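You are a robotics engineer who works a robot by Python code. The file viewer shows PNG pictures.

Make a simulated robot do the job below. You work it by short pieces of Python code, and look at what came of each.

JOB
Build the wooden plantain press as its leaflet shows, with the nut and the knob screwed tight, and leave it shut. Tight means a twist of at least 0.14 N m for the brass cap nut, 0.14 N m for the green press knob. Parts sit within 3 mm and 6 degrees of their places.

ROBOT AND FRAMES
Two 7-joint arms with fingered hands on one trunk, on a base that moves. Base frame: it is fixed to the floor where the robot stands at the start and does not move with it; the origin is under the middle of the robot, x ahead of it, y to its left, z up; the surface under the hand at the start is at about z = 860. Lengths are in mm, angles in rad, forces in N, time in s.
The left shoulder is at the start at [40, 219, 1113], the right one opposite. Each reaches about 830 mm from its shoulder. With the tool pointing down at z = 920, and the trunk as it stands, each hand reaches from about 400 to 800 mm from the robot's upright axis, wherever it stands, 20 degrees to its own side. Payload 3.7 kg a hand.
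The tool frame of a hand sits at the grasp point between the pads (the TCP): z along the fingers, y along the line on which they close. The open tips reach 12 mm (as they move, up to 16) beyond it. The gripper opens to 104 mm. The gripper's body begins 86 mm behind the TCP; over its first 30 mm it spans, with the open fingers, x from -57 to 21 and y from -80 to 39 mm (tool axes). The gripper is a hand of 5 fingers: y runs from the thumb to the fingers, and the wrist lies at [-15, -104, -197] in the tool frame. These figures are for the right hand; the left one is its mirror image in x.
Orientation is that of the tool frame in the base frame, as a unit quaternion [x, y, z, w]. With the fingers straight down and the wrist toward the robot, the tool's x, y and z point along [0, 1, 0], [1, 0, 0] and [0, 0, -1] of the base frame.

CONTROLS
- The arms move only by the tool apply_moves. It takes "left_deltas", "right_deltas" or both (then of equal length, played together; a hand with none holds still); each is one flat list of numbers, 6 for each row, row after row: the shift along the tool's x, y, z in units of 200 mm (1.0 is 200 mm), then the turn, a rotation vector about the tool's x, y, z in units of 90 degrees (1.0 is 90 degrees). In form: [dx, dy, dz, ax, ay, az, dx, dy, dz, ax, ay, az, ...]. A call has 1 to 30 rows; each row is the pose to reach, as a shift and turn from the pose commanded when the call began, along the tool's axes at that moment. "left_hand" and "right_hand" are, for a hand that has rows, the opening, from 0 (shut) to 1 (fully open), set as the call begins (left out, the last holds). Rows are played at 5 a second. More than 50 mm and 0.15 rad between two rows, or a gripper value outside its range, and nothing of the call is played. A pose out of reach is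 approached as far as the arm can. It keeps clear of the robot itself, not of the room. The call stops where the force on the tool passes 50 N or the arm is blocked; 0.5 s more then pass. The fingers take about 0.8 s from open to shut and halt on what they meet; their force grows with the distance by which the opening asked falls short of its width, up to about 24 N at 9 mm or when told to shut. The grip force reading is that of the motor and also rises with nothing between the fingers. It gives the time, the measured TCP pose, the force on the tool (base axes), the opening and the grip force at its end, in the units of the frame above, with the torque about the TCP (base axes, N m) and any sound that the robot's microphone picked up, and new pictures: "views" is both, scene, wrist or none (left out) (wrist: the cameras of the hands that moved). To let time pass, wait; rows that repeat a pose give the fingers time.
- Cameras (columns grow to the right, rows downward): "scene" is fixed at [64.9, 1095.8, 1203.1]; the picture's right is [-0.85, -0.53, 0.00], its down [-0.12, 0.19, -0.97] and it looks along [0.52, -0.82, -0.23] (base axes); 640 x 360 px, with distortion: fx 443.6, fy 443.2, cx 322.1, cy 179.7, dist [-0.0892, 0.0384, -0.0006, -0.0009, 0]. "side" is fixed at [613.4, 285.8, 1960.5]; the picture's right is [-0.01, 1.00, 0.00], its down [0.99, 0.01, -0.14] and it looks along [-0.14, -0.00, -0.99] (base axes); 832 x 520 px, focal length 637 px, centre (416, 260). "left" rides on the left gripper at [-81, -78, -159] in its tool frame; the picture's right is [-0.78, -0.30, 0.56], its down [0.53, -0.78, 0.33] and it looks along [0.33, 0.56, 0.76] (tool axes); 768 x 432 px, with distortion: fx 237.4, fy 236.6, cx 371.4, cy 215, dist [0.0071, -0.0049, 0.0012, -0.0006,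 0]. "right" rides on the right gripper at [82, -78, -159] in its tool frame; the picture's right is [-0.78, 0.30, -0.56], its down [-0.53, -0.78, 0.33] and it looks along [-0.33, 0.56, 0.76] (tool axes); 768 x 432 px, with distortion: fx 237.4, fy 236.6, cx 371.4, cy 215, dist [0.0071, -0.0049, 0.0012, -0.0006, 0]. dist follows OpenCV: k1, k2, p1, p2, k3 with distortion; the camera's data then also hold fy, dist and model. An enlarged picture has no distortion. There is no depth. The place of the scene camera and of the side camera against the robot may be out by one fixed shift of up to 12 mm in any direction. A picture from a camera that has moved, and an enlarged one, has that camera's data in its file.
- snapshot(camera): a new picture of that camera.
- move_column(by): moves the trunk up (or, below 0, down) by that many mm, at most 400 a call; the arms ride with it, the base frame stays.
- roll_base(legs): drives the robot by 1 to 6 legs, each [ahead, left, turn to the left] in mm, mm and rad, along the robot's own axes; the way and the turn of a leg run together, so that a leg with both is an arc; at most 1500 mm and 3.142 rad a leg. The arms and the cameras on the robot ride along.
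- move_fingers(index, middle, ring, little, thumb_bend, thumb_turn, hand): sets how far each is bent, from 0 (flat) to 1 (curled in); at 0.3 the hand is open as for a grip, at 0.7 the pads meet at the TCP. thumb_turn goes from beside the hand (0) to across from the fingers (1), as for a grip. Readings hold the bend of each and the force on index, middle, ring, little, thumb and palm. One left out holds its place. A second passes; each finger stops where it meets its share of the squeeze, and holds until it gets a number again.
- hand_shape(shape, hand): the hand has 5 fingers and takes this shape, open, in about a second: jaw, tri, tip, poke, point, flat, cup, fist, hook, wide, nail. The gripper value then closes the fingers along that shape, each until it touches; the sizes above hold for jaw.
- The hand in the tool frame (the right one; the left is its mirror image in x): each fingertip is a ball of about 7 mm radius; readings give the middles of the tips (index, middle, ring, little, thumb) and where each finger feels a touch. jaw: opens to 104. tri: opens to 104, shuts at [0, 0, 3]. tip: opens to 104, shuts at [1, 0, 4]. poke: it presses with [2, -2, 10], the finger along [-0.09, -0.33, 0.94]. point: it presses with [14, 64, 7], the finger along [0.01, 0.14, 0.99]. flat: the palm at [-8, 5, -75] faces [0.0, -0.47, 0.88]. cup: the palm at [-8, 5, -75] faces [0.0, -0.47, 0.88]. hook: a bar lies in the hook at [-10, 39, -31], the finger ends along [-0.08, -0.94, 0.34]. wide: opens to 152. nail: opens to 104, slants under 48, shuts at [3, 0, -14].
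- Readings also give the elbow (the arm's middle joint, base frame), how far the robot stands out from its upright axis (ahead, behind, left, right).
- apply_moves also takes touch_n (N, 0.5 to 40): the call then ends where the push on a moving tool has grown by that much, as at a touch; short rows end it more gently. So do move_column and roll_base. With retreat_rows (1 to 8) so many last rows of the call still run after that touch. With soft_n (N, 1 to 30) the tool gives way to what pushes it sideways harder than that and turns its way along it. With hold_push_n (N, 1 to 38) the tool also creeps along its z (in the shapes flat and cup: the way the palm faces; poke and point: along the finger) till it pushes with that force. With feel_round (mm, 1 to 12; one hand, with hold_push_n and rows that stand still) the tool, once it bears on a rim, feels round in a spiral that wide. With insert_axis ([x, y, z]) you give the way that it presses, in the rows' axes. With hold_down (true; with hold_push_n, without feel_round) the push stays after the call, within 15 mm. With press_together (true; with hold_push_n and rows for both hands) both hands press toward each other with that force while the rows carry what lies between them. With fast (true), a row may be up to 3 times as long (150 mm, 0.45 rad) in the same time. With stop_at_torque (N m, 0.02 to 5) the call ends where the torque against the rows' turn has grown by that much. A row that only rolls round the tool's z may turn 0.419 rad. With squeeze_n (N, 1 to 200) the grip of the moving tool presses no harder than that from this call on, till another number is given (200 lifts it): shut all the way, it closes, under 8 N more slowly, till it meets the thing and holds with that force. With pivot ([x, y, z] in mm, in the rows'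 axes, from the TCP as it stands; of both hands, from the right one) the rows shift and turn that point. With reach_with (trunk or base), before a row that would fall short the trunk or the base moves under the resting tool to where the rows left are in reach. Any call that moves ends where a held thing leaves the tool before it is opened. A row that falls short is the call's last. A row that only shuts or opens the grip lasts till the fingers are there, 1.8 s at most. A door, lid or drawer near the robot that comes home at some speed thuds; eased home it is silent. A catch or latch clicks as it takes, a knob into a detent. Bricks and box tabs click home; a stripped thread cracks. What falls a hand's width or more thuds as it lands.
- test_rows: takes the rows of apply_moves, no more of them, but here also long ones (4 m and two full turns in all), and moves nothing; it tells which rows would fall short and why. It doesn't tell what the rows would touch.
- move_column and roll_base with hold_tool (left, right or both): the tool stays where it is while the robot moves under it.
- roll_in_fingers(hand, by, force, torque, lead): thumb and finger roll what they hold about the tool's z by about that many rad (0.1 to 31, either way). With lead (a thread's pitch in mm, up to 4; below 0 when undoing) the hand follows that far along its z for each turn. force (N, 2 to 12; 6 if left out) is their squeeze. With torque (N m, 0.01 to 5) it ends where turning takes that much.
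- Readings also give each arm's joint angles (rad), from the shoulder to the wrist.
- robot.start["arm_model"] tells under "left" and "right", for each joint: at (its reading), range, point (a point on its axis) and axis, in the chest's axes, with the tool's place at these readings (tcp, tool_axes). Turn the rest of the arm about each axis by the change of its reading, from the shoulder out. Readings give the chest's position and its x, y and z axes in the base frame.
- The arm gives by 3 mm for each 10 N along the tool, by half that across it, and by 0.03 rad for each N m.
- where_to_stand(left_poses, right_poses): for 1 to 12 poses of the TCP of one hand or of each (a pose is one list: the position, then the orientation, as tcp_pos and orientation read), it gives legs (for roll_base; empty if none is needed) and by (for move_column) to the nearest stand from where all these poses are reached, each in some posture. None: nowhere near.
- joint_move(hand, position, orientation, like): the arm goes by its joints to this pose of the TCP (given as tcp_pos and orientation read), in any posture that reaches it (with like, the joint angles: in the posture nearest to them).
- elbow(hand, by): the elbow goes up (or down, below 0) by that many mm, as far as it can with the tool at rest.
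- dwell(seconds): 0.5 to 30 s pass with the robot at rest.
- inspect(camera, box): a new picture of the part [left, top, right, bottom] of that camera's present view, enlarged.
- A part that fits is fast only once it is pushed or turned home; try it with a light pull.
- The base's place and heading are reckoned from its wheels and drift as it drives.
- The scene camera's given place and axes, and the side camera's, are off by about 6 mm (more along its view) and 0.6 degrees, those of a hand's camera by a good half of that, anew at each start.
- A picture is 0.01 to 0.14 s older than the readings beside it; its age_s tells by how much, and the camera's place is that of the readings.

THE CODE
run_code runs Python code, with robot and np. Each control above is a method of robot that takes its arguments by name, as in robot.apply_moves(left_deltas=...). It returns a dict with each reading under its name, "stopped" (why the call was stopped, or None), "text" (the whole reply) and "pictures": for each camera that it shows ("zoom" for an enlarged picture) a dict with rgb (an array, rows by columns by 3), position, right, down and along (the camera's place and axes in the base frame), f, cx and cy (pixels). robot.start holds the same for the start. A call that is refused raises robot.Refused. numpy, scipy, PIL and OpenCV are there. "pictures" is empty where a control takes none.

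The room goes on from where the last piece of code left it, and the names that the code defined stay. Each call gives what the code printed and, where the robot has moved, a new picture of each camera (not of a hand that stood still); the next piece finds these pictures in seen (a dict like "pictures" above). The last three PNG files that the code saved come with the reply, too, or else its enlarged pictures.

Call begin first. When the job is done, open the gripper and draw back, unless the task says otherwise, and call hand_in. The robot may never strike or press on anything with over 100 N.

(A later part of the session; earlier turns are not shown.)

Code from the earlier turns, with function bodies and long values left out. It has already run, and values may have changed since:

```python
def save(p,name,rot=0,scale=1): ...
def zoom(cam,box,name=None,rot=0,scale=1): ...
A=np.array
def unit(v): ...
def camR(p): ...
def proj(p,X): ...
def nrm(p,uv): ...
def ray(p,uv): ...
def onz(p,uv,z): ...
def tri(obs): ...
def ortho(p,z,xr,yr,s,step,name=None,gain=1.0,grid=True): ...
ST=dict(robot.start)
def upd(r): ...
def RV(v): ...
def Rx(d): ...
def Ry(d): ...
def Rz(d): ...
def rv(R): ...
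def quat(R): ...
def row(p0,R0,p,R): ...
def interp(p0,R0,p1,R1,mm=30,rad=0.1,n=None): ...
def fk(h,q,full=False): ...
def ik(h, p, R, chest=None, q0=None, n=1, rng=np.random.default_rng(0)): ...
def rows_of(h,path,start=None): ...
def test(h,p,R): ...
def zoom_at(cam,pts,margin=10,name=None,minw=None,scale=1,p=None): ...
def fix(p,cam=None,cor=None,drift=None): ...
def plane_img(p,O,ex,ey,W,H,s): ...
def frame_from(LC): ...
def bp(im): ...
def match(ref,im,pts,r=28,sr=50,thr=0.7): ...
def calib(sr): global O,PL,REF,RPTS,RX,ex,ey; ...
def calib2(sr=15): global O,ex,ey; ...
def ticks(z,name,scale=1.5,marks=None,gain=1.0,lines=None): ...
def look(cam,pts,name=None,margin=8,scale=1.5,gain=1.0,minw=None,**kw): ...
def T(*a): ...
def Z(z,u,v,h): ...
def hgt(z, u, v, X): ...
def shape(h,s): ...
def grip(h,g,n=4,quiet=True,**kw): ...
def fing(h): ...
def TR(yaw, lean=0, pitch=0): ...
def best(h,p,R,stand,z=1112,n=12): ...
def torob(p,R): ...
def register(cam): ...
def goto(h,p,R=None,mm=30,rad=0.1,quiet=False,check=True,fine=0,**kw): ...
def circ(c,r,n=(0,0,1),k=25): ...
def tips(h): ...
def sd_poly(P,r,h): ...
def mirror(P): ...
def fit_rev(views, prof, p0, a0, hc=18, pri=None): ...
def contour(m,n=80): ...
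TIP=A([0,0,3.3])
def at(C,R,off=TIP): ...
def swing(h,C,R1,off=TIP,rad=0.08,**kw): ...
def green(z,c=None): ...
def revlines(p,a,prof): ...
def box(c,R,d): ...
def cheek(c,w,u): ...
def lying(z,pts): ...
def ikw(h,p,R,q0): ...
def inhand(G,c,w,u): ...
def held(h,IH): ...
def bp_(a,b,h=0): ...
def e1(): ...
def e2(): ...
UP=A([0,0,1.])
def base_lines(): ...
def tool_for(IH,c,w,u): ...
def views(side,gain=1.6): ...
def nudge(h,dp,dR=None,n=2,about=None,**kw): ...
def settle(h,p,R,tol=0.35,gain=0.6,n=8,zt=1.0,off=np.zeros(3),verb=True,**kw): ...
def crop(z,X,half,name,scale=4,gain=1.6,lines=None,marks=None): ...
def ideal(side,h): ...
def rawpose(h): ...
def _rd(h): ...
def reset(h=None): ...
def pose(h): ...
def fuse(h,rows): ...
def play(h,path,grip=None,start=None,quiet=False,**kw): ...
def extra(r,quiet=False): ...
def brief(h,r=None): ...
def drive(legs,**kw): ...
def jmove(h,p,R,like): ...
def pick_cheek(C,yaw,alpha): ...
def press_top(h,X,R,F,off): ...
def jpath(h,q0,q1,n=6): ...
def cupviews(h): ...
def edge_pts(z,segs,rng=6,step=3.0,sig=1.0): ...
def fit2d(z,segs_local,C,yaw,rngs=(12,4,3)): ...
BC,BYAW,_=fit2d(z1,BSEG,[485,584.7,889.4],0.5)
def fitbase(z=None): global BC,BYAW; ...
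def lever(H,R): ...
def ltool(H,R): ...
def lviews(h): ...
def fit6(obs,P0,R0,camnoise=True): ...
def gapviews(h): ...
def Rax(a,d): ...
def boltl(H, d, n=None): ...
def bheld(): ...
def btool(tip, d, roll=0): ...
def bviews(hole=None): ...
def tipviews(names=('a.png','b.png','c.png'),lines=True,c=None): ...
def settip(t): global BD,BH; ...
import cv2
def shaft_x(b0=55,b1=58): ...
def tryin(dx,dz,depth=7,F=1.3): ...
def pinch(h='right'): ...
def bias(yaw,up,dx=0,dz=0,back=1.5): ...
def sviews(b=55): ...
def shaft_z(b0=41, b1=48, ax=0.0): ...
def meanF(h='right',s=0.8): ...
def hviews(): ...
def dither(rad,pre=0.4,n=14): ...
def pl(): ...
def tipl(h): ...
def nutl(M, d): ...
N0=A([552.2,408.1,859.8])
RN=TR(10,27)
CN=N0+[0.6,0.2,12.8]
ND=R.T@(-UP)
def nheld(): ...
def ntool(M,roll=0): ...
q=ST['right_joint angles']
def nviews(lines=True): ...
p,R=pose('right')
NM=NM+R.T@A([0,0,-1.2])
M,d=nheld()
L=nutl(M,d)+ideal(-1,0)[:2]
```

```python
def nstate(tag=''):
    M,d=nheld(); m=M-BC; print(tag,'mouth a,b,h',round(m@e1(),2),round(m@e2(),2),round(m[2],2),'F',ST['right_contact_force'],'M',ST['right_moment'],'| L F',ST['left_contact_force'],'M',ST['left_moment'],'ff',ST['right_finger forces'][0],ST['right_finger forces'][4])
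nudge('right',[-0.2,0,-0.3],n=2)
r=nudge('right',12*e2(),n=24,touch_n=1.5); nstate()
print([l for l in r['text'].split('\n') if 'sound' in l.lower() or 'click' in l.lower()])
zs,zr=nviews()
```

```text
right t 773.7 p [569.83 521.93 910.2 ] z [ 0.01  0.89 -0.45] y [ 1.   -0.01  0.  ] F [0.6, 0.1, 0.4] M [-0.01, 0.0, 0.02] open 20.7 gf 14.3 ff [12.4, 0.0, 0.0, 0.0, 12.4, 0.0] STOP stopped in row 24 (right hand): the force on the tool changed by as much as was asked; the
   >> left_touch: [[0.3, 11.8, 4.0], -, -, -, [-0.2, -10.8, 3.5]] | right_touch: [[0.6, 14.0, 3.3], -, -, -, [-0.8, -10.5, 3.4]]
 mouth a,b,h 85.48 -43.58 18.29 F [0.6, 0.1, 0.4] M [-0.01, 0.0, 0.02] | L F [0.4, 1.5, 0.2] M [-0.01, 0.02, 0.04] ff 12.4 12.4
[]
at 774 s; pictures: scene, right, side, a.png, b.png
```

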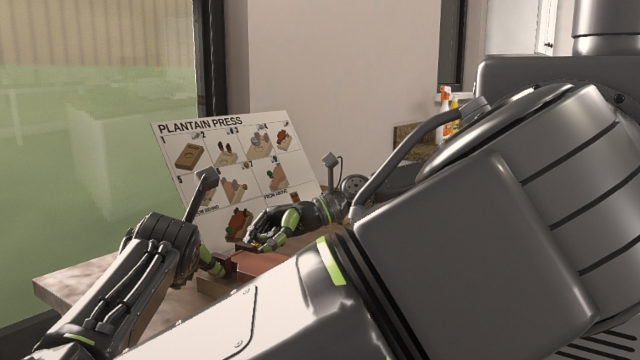

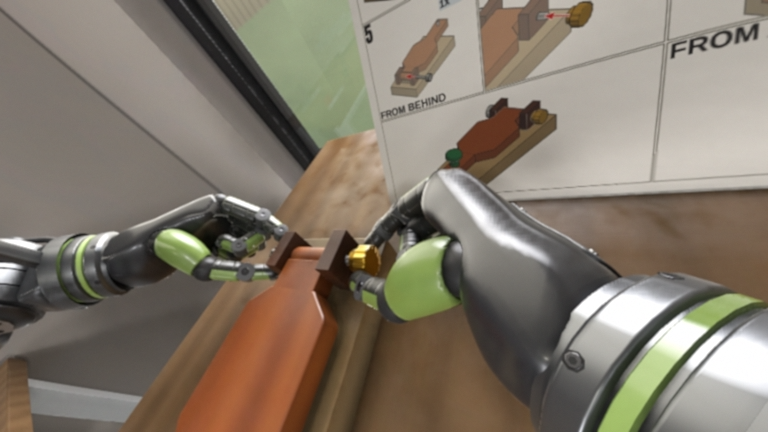

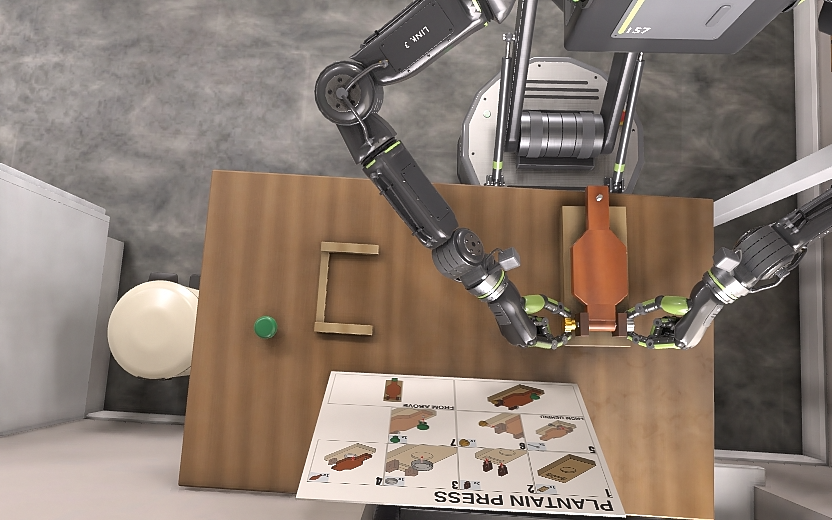

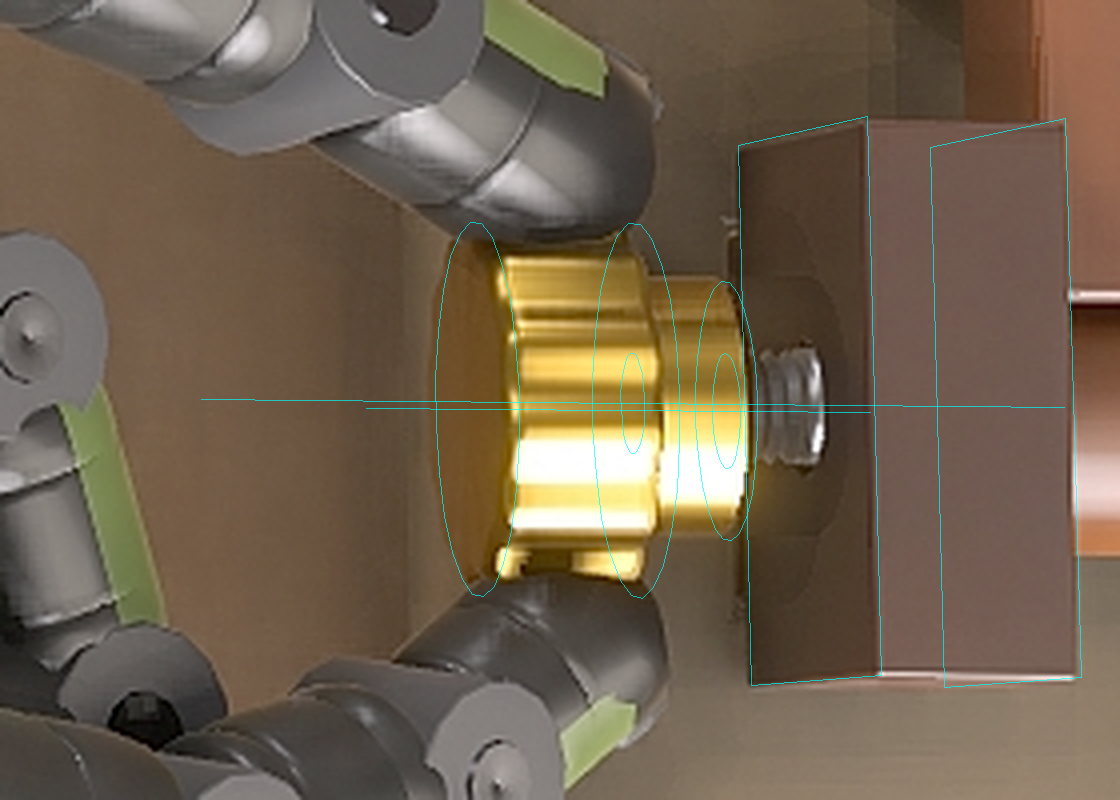

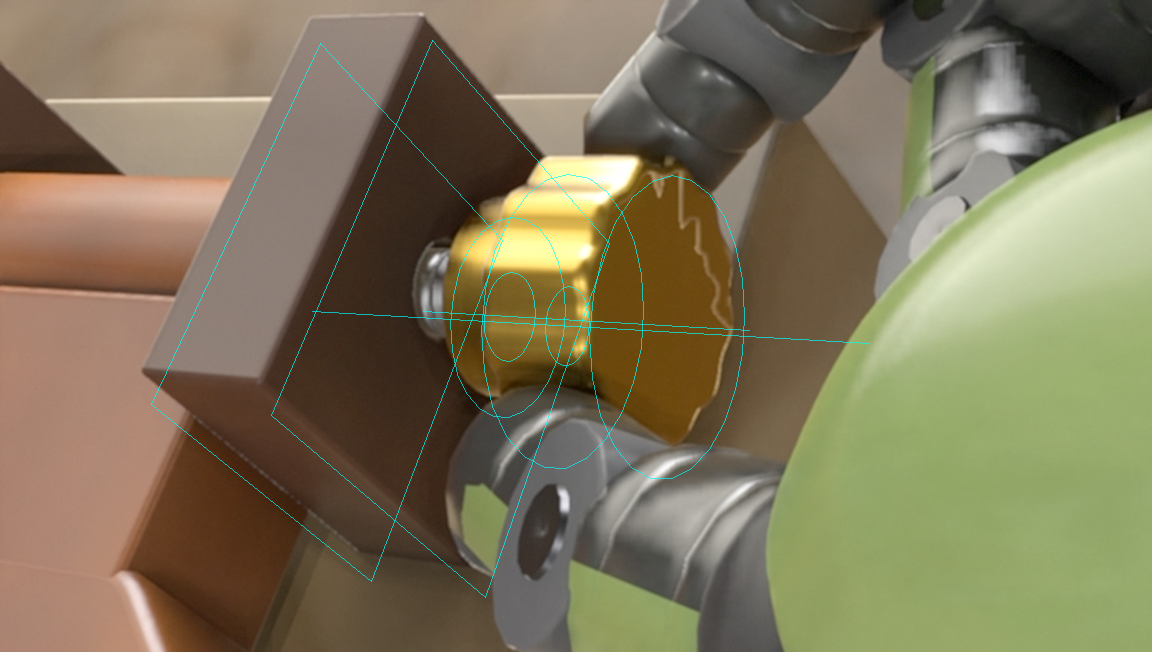

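```python
def snd(r):
    s=[l for l in r['text'].split('\n') if any(w in l.lower() for w in('sound','click','crack','thud','heard'))]
    if s: print('   SOUND',s)
grip('left',0.0,n=3,squeeze_n=16)
nudge('right',0.9*e2(),n=2); meanF(); nstate('pre')
p,R=pose('right'); AXP=nheld()[0].copy()
def turn(deg,adv=0,n=None,h='right',**kw):
    p,R=pose(h); n=n or max(2,int(abs(deg)/4.5)); c=AXP
    path=[(c+Rax(e2(),deg*i/n)@(p-c)+adv*i/n*e2(),Rax(e2(),deg*i/n)@R) for i in range(1,n+1)]
    r=play(h,path+[path[-1]]*3,quiet=True,**kw); snd(r); return r
for i in range(2): r=turn(-12); nstate('back')
for i in range(4): r=turn(12,0.05,stop_at_torque=0.1); nstate('fwd')
zs,zr=nviews(False)
```

```text
pre mouth a,b,h 85.42 -43.03 18.34 F [0.9, -1.3, -0.1] M [-0.02, 0.02, -0.04] | L F [1.5, 0.5, 0.7] M [-0.02, -0.03, 0.03] ff 12.5 12.5
back mouth a,b,h 85.13 -42.82 17.75 F [-0.3, -1.6, -0.1] M [-0.02, 0.11, 0.03] | L F [0.5, 1.7, -0.6] M [-0.02, -0.07, 0.06] ff 12.8 13.3
back mouth a,b,h 85.16 -42.67 18.37 F [-2.4, 0.0, 2.0] M [-0.01, 0.05, 0.02] | L F [2.0, 1.1, -0.6] M [0.0, -0.04, 0.02] ff 12.2 13.3
fwd mouth a,b,h 84.99 -42.5 18.83 F [-2.1, -0.8, 4.8] M [-0.01, -0.02, -0.02] | L F [1.5, 1.5, -0.6] M [0.01, 0.0, -0.01] ff 12.9 12.7
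fwd mouth a,b,h 85.19 -42.44 19.34 F [-0.8, -0.6, 5.4] M [0.01, -0.02, -0.03] | L F [1.7, 1.4, 0.1] M [-0.03, 0.05, 0.01] ff 12.5 13.3
fwd mouth a,b,h 85.42 -42.42 19.7 F [1.0, -0.4, 4.8] M [0.01, -0.04, -0.02] | L F [1.6, 1.2, 1.0] M [0.04, 0.02, -0.02] ff 13.2 13.0
fwd mouth a,b,h 85.92 -42.37 20.04 F [-0.4, -1.0, 3.9] M [0.02, -0.04, -0.04] | L F [1.2, 1.0, 0.4] M [0.0, 0.01, -0.01] ff 11.9 12.6
at 783 s; pictures: scene, right, side, a.png, b.png
```

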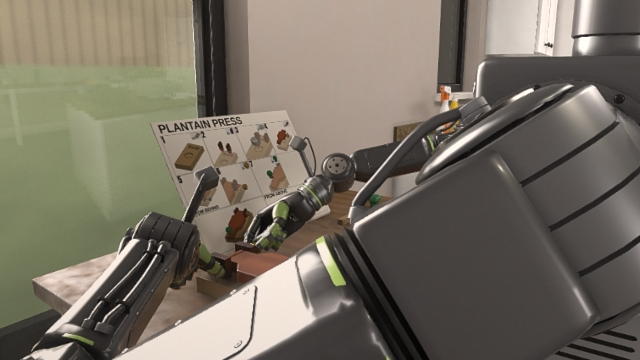

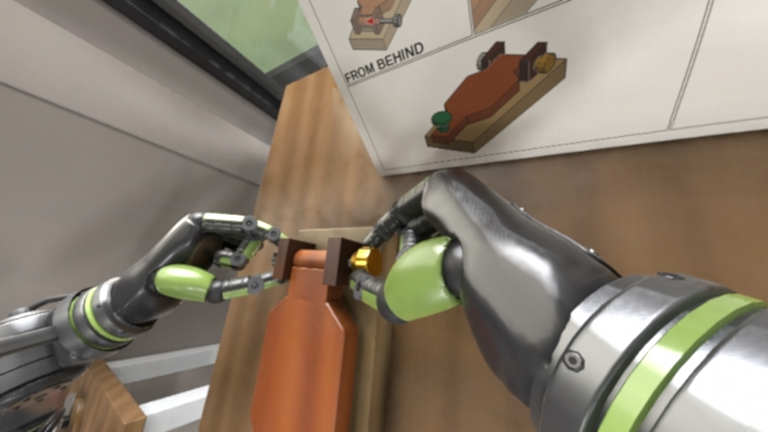

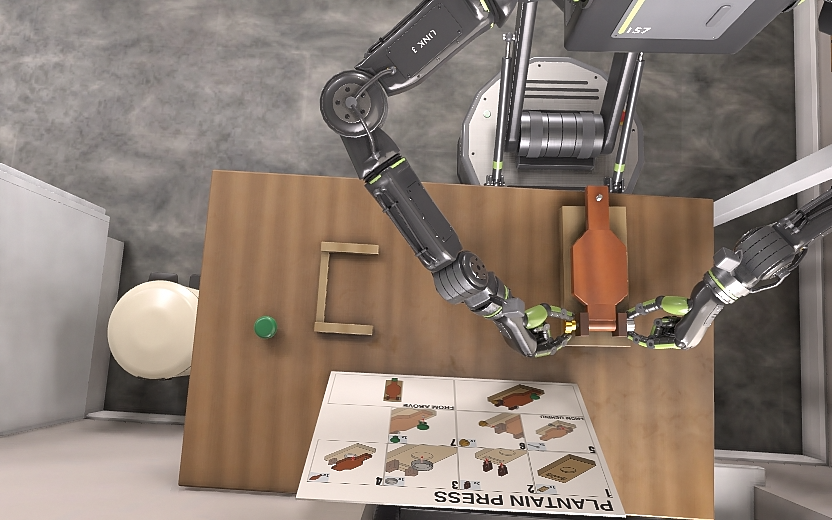

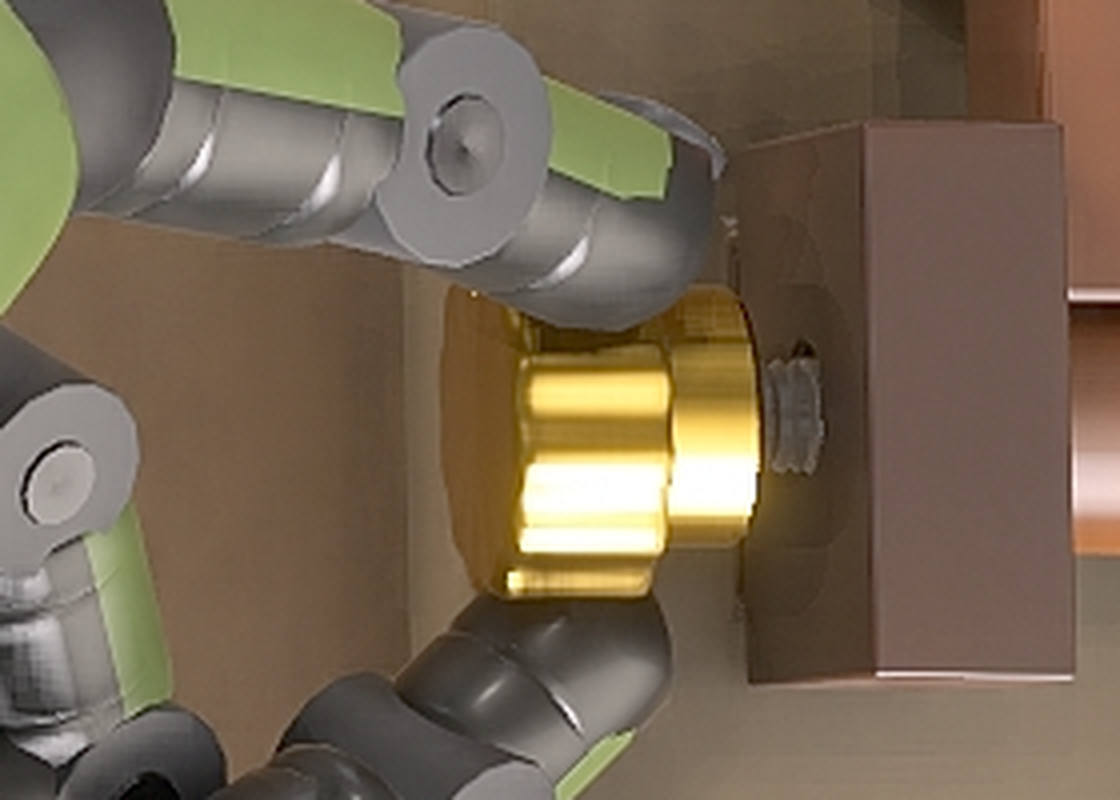

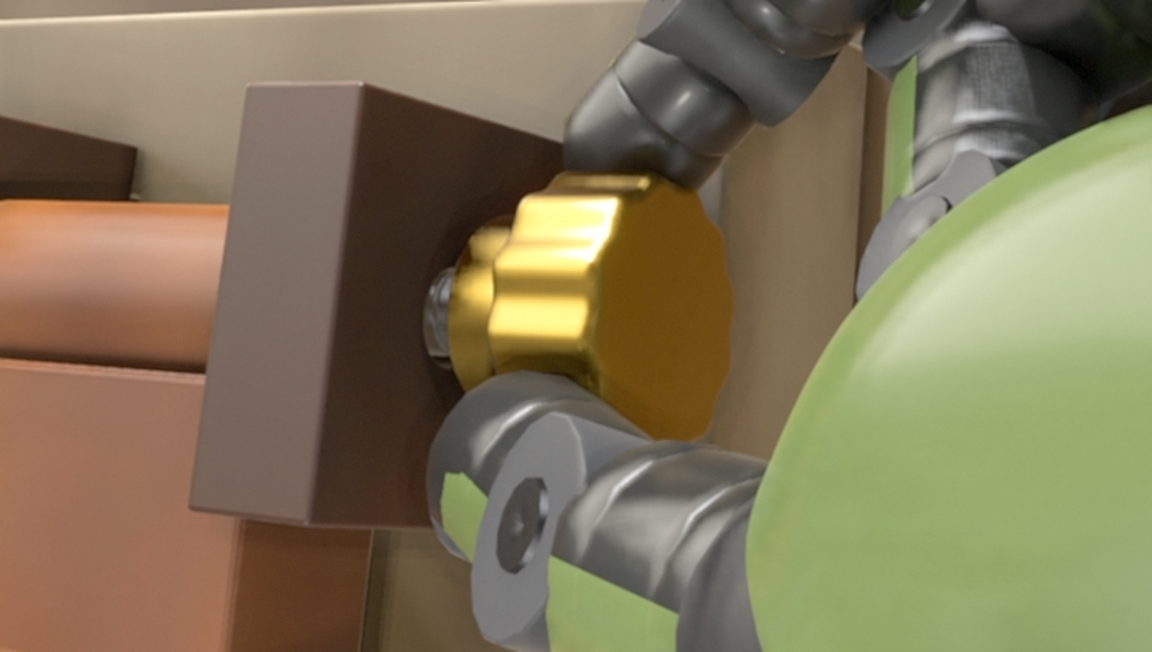

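```python
def nutpos():
    # b of the nut's cap edge and mouth edge as the side camera sees the top of the brass, on the centre line
    z=look('side',[bp_(85,-50,18)]); im=z['rgb'].astype(np.float32); bb=np.arange(-52,-30,.05); prof=0
    for a in (-1,0,1,2):
        uv=proj(z,A([bp_(85+a,b,27) for b in bb])).astype(np.float32)
        prof=prof+cv2.remap(im,uv[:,0:1].copy(),uv[:,1:2].copy(),cv2.INTER_LINEAR)[:,0]/4
    y=prof[:,0]+prof[:,1]-2*prof[:,2]*0.3; g=np.gradient(y); m=bb>-46
    return round(float(bb[m][np.argmin(g[m])]),2)
print(nutpos())
nudge('right',[0,0,1.2],n=2); meanF(); nstate('relieved')
nudge('right',-1.6*e2(),n=4); meanF(); nstate('pull'); print(nutpos())
nudge('right',1.3*e2(),n=3); meanF(); nstate('back'); print(nutpos())
```

```text
-43.7
relieved mouth a,b,h 86.1 -42.37 21.31 F [1.0, -0.9, 4.0] M [-0.01, -0.02, 0.0] | L F [2.0, 1.0, 0.3] M [0.0, -0.01, 0.03] ff 12.2 12.6
pull mouth a,b,h 86.08 -43.67 21.23 F [0.4, 1.5, 3.1] M [-0.01, 0.01, -0.07] | L F [1.4, 0.7, 0.8] M [-0.02, 0.0, 0.03] ff 11.9 12.0
-43.9
back mouth a,b,h 86.09 -42.35 21.18 F [1.1, 0.6, 3.6] M [0.05, 0.0, -0.04] | L F [0.9, 0.8, -0.4] M [0.04, -0.01, 0.03] ff 11.7 12.6
-43.9
at 787 s; pictures: scene, side, 1190_zoom.png, 1196_zoom.png, 1200_zoom.png
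```

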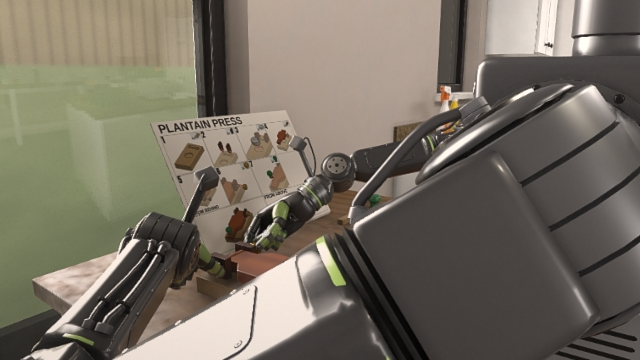

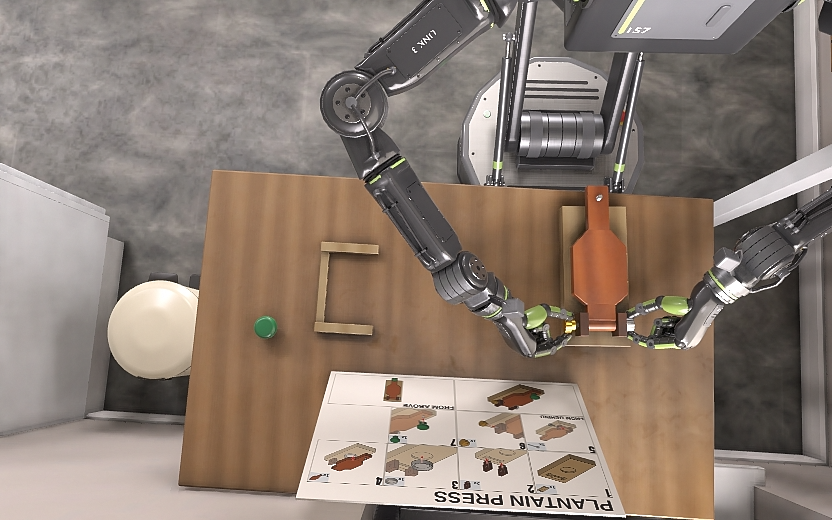

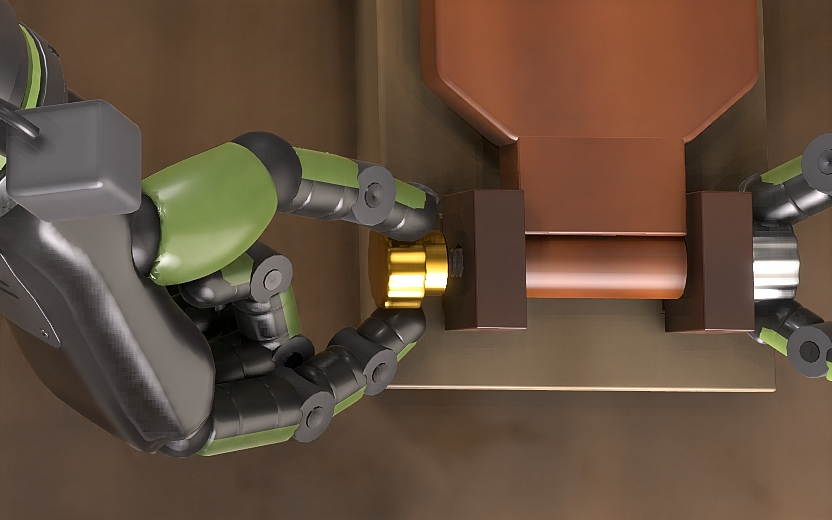

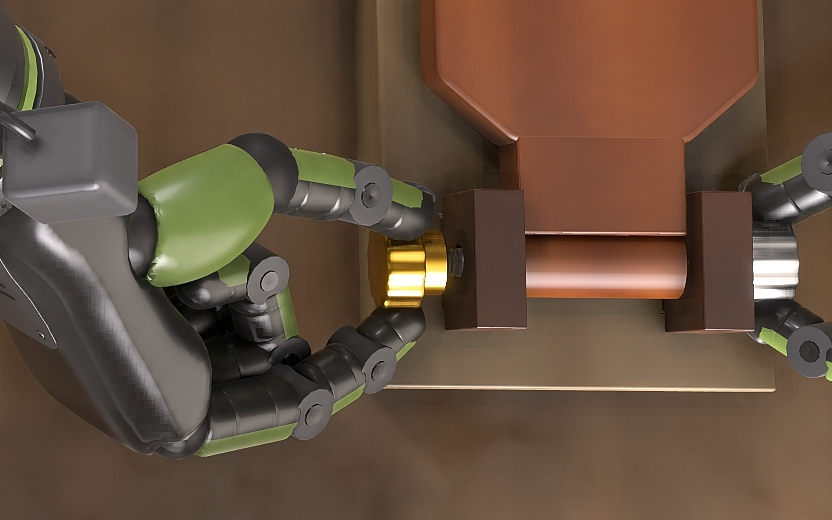

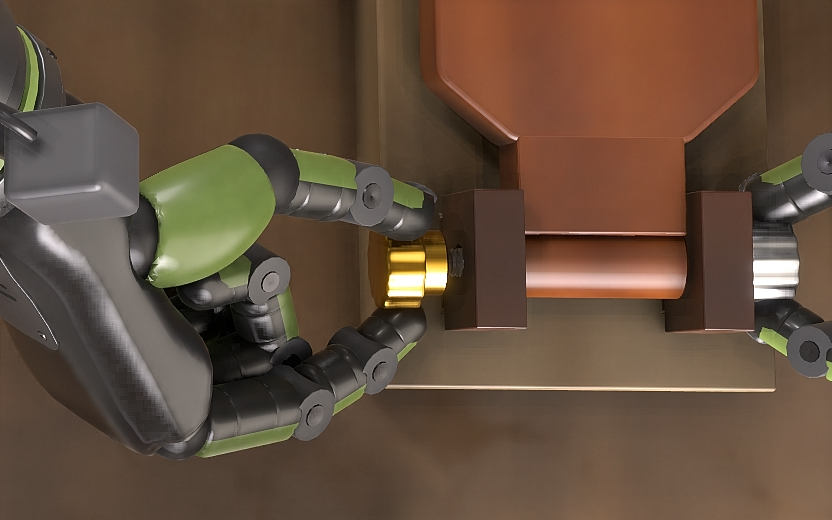

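```python
NA,NH,NLEAN=85.2,19.3,-63
def npose(roll,b):
    R=Rax(e2(),roll)@TR(BYAW,NLEAN); return at(bp_(NA,b,NH),R),R
def nroll():
    R=pose('right')[1]; return float(np.degrees(rv(R@TR(BYAW,NLEAN).T))@e2())
def stroke(b,lo=-21,hi=21,sq=12,tq=0.12,push=0.5,verbose=True,step=6):
    grip('right',0.29,n=2)
    r0=nroll(); n=max(2,int(abs(lo-r0)/7))
    r=play('right',[npose(r0+(lo-r0)*i/n,b) for i in range(1,n+1)]+[npose(lo,b)],quiet=True)
    if r['stopped']: return r
    r=grip('right',0.0,n=2,squeeze_n=sq); F0=A(ST['right_contact_force'])
    n=int((hi-lo)/step)
    path=[npose(lo+(hi-lo)*i/n,b+push*min(1,i/2)+0.15*i/n) for i in range(1,n+1)]
    r=play('right',path+[path[-1]]*2,quiet=True,stop_at_torque=tq); snd(r)
    if verbose: print('roll %.0f'%nroll(),'F0',F0,'F',ST['right_contact_force'],'M',ST['right_moment'],'LM',ST['left_moment'][1],'LF',ST['left_contact_force'],'open',ST['right_opening'],'elb',round(ST['right_elbow'][2]),'t',ST['time'])
    return r
NB=-43.8
for i in range(4):
    r=stroke(NB-11.9); x=nutpos(); print('   nut',x); NB=x
    if r['stopped']: break
zs,zr=nviews(False)
```

```text
roll 21 F0 [2.  0.6 1.2] F [1.8, -0.3, 0.3] M [-0.01, -0.04, -0.02] LM 0.03 LF [-0.4, 1.9, -0.3] open 18.9 elb 1095 t 794.6
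   nut -44.45
roll 21 F0 [ 0.8 -0.1 -0.2] F [2.9, -0.9, -0.7] M [-0.01, -0.03, -0.02] LM 0.01 LF [-1.1, 1.9, 0.8] open 18.5 elb 1100 t 801.2
   nut -43.35
roll 21 F0 [0.2 0.1 0.4] F [0.3, -0.4, -0.5] M [0.02, -0.03, -0.02] LM 0.03 LF [-1.7, -0.2, 1.6] open 19.9 elb 1106 t 808.0
   nut -45.5
roll 21 F0 [-0.4  0.5 -0.1] F [0.0, 0.4, -0.1] M [-0.02, 0.0, -0.02] LM 0.05 LF [-1.5, -0.9, 0.4] open 18.4 elb 1108 t 814.7
   nut -44.95
at 815 s; pictures: scene, side, a.png, b.png
```

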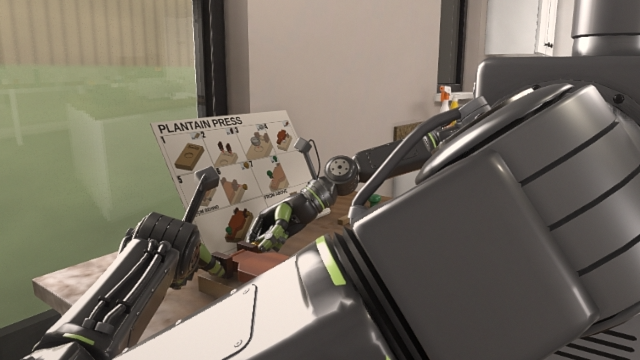

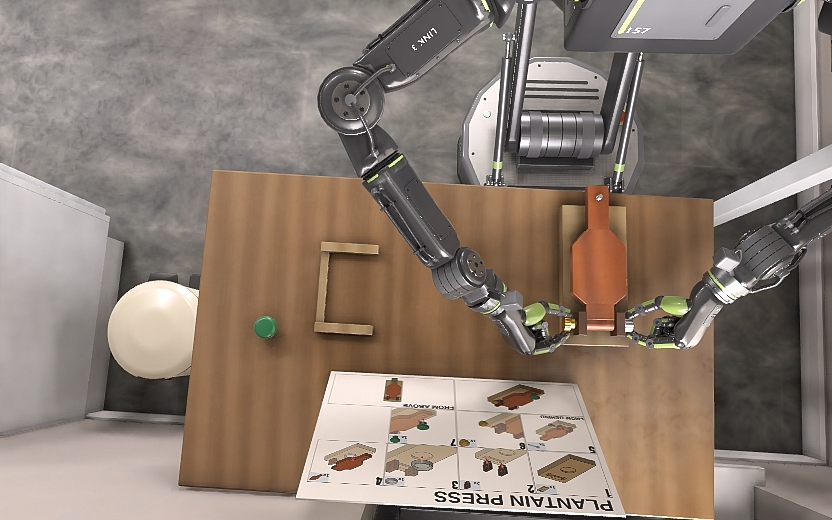

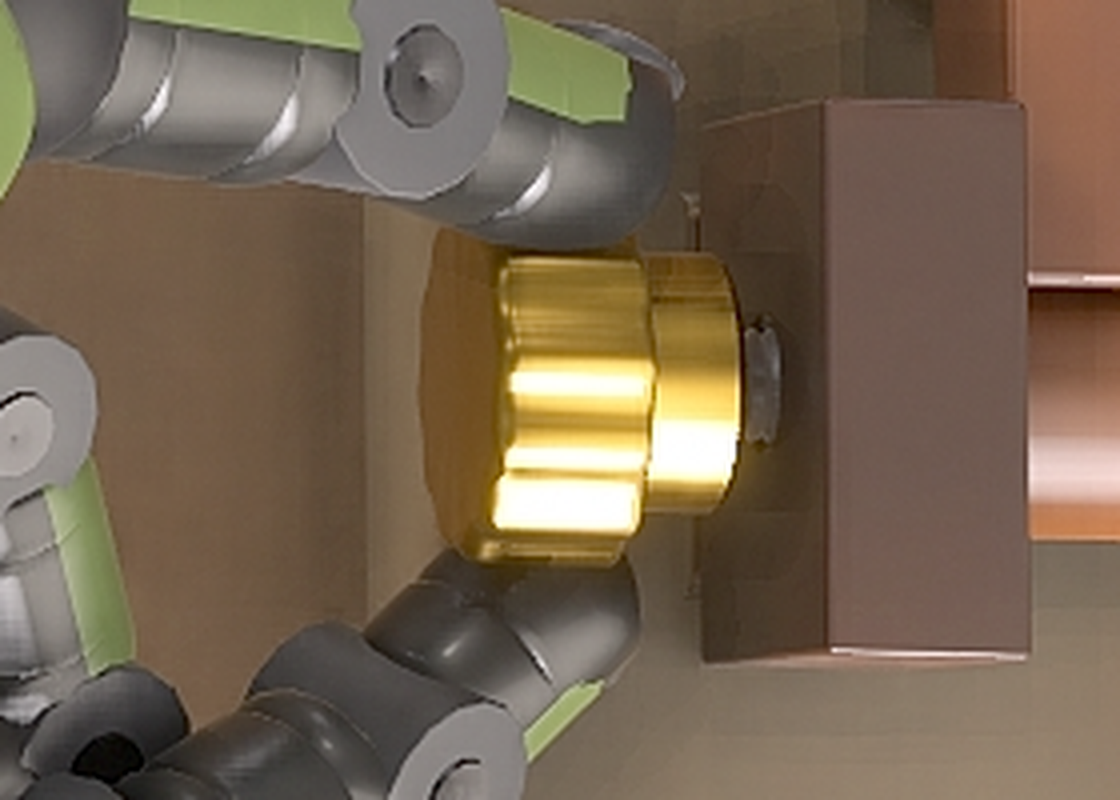

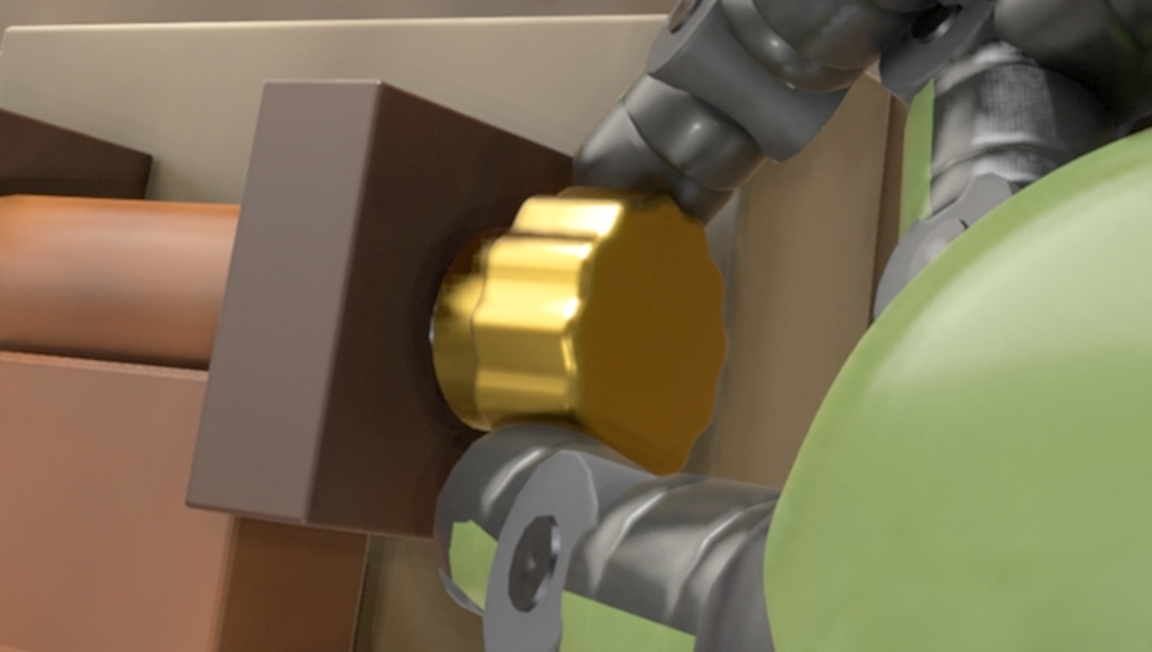

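```python
grip('right',0.29,n=2); print(meanF('left'),ST['left_touch'],ST['right_contact_force'],ST['right_finger forces'])
BC0=BC.copy(); fitbase(); print(BC-BC0, nutpos())
cL=pinch('left')-BC; print('left pinch',cL@e1(),cL@e2(),cL[2]); print([((t-BC)@e1(),(t-BC)@e2(),(t-BC)[2]) for t in tips('right')[[0,4]]])
zs=look('side',[bp_(85,0,18)],'a.png',gain=1.3,lines=pl()+tipl('left')+tipl('right'))
zl=look('left',[bp_(85,20,18),bp_(55,60,18),bp_(115,60,18)],'b.png',gain=1.3)
```

```text
(array([-1.1,  0.1,  0. ]), array([-0.02,  0.02, -0.07])) [[0.2, 13.2, 3.2], None, None, None, [-0.3, -10.3, 2.0]] [0.0, -0.5, -1.5] [0.0, 0.1, 0.0, 0.0, 0.0, 0.1]
base [483.6  579.62 889.4 ] -1.31 0.43
[-0.96 -1.77  0.  ] -41.9
left pinch 86.12623545463259 51.742861572886085 17.5351572874946
[(np.float64(107.06201460177347), np.float64(-52.405363387609), np.float64(11.028521792610377)), (np.float64(65.70485609364772), np.float64(-54.05787662880144), np.float64(26.847328325387593))]
at 817 s; pictures: scene, right, side, a.png, b.png
```

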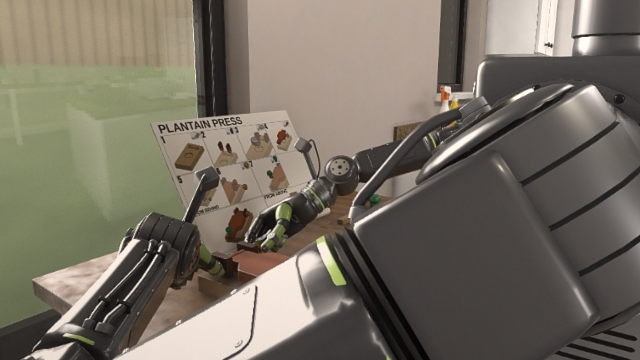

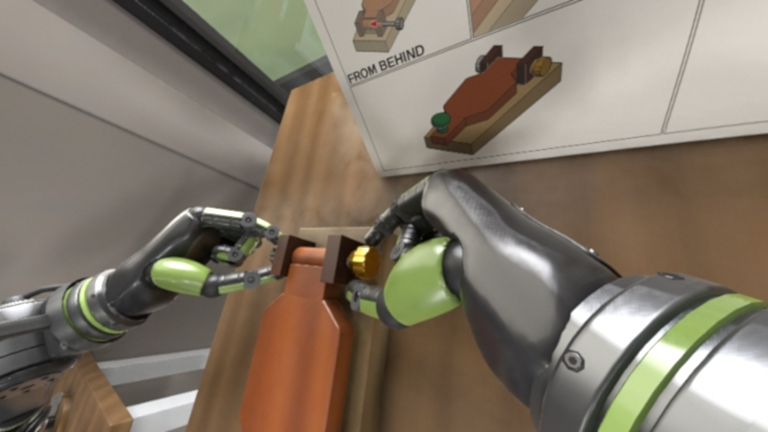

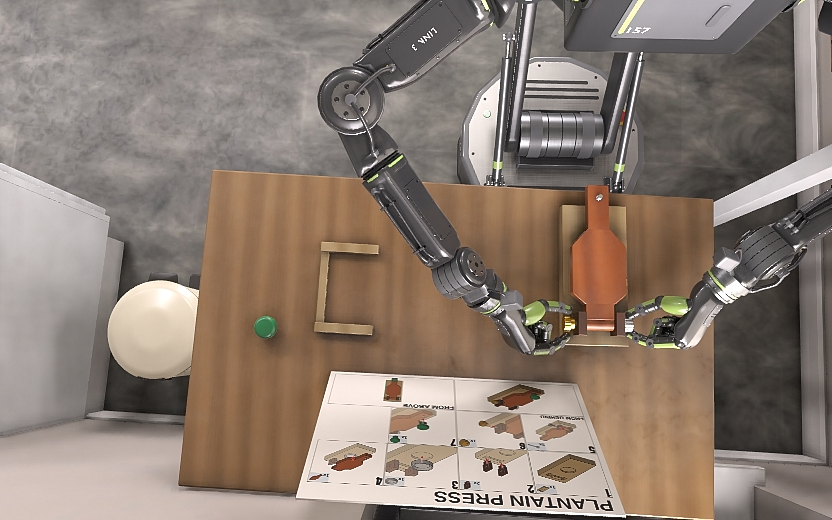

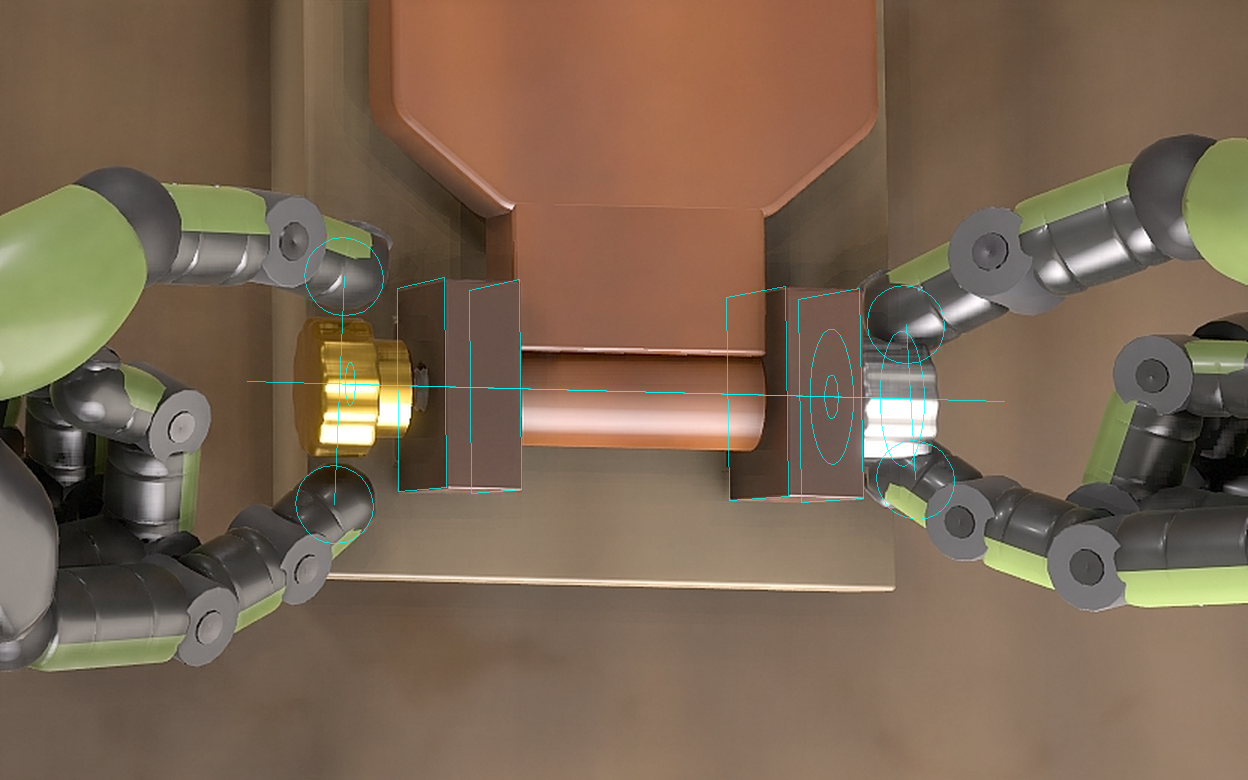

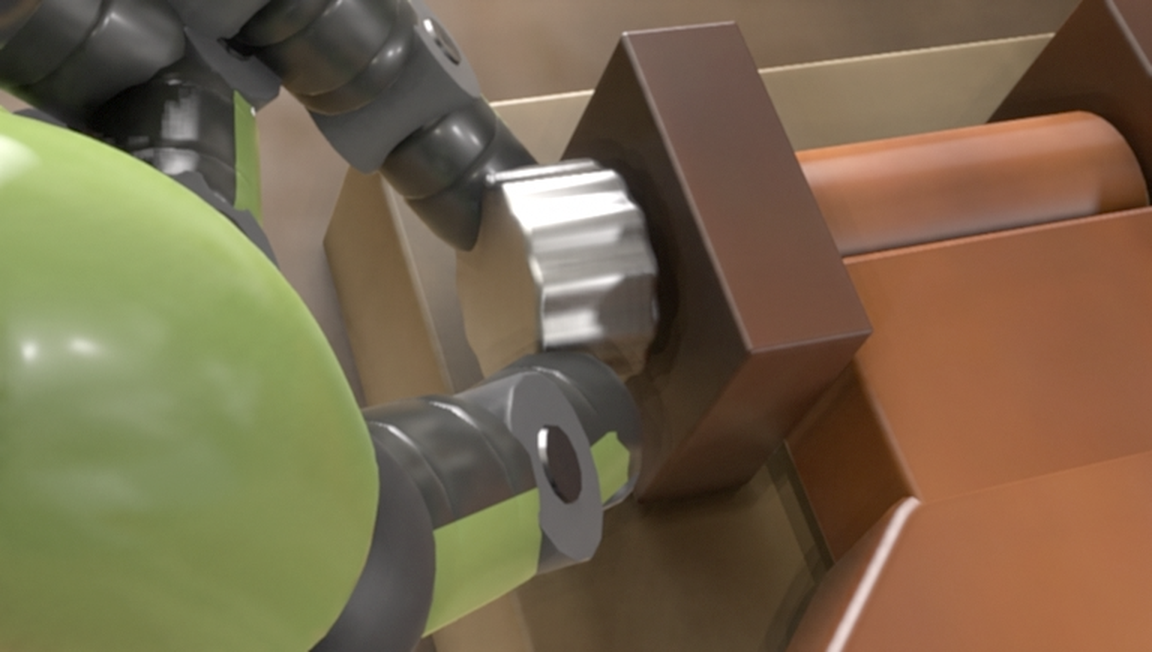

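```python
def headpos():
    z=look('side',[bp_(85,50,18)]); im=z['rgb'].astype(np.float32); bb=np.arange(44,62,.05); prof=0
    for a in (0,1,2,3):
        uv=proj(z,A([bp_(85+a,b,29.3) for b in bb])).astype(np.float32)
        prof=prof+cv2.remap(im,uv[:,0:1].copy(),uv[:,1:2].copy(),cv2.INTER_LINEAR)[:,0]/4
    return round(float(bb[np.argmin(np.gradient(prof[:,2]))]),2)
print('head',headpos(),'nut',nutpos())
nudge('left',-1.5*e2(),n=4); print(meanF('left')); print('head',headpos(),'nut',nutpos())
grip('left',0.28,n=2); RL=TR(BYAW,50)
goto('left',at(bp_(85.5,48.0,18.2),RL),RL,quiet=True); grip('left',0.0,n=3,squeeze_n=8); grip('left',0.0,n=3,squeeze_n=16)
r=nudge('left',-2*e2(),n=8,touch_n=1.2); print(meanF('left'),ST['left_touch']); fitbase(); print('head',headpos(),'nut',nutpos())
NB=nutpos(); r0=nroll()
play('right',[npose(r0*(1-i/3),NB-11.9) for i in (1,2,3)],quiet=True)
NLEAN=-74; p,R=npose(0,NB-11.9); swing('right',p+R@TIP,R,rad=0.04,touch_n=3)
zs,zr=nviews(False)
```

```text
head 53.75 nut -41.9
(array([-1.4,  1.5,  0.1]), array([-0.02, -0.01, -0.08]))
head 52.85 nut -42.6
left t 826.0 p [569.33 626.83 911.1 ] z [-0.02 -0.76 -0.64] y [ 1.   -0.02 -0.  ] F [0.4, 1.0, 0.8] M [-0.02, -0.01, 0.02] open 19.4 gf 16.2 ff [14.9, 0.0, 0.1, 0.0, 14.7, 0.0] STOP stopped in row 8 (left hand): the force on the tool changed by as much as was asked; the c
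   >> left_touch: [[0.4, 12.5, 4.1], -, -, -, [-0.6, -10.3, 1.6]]
(array([ 0.8,  1.2, -0.4]), array([ 0.  ,  0.03, -0.02])) [[-0.3, 12.4, 4.2], None, None, None, [0.1, -10.9, 2.0]]
base [483.61 579.65 889.4 ] -1.29 0.48
head 52.0 nut -39.05
right t 829.3 p [567.48 523.84 909.61] z [ 0.02  0.96 -0.28] y [ 1.   -0.02 -0.  ] F [-0.4, 1.2, 0.2] M [0.01, -0.02, 0.04] open 28.8 gf 0.2 ff [0.0, 0.1, 0.0, 0.1, 0.0, 0.0] 
   >> left_touch: [[-1.8, 12.8, 4.8], -, -, -, [-0.2, -10.6, 2.8]]
   q [0.693, 0.929, -1.004, 1.644, 2.365, -0.304, 0.056] elbow [202.9, 180.1, 1002.2]
at 829 s; pictures: scene, right, left, side, a.png, b.png
```

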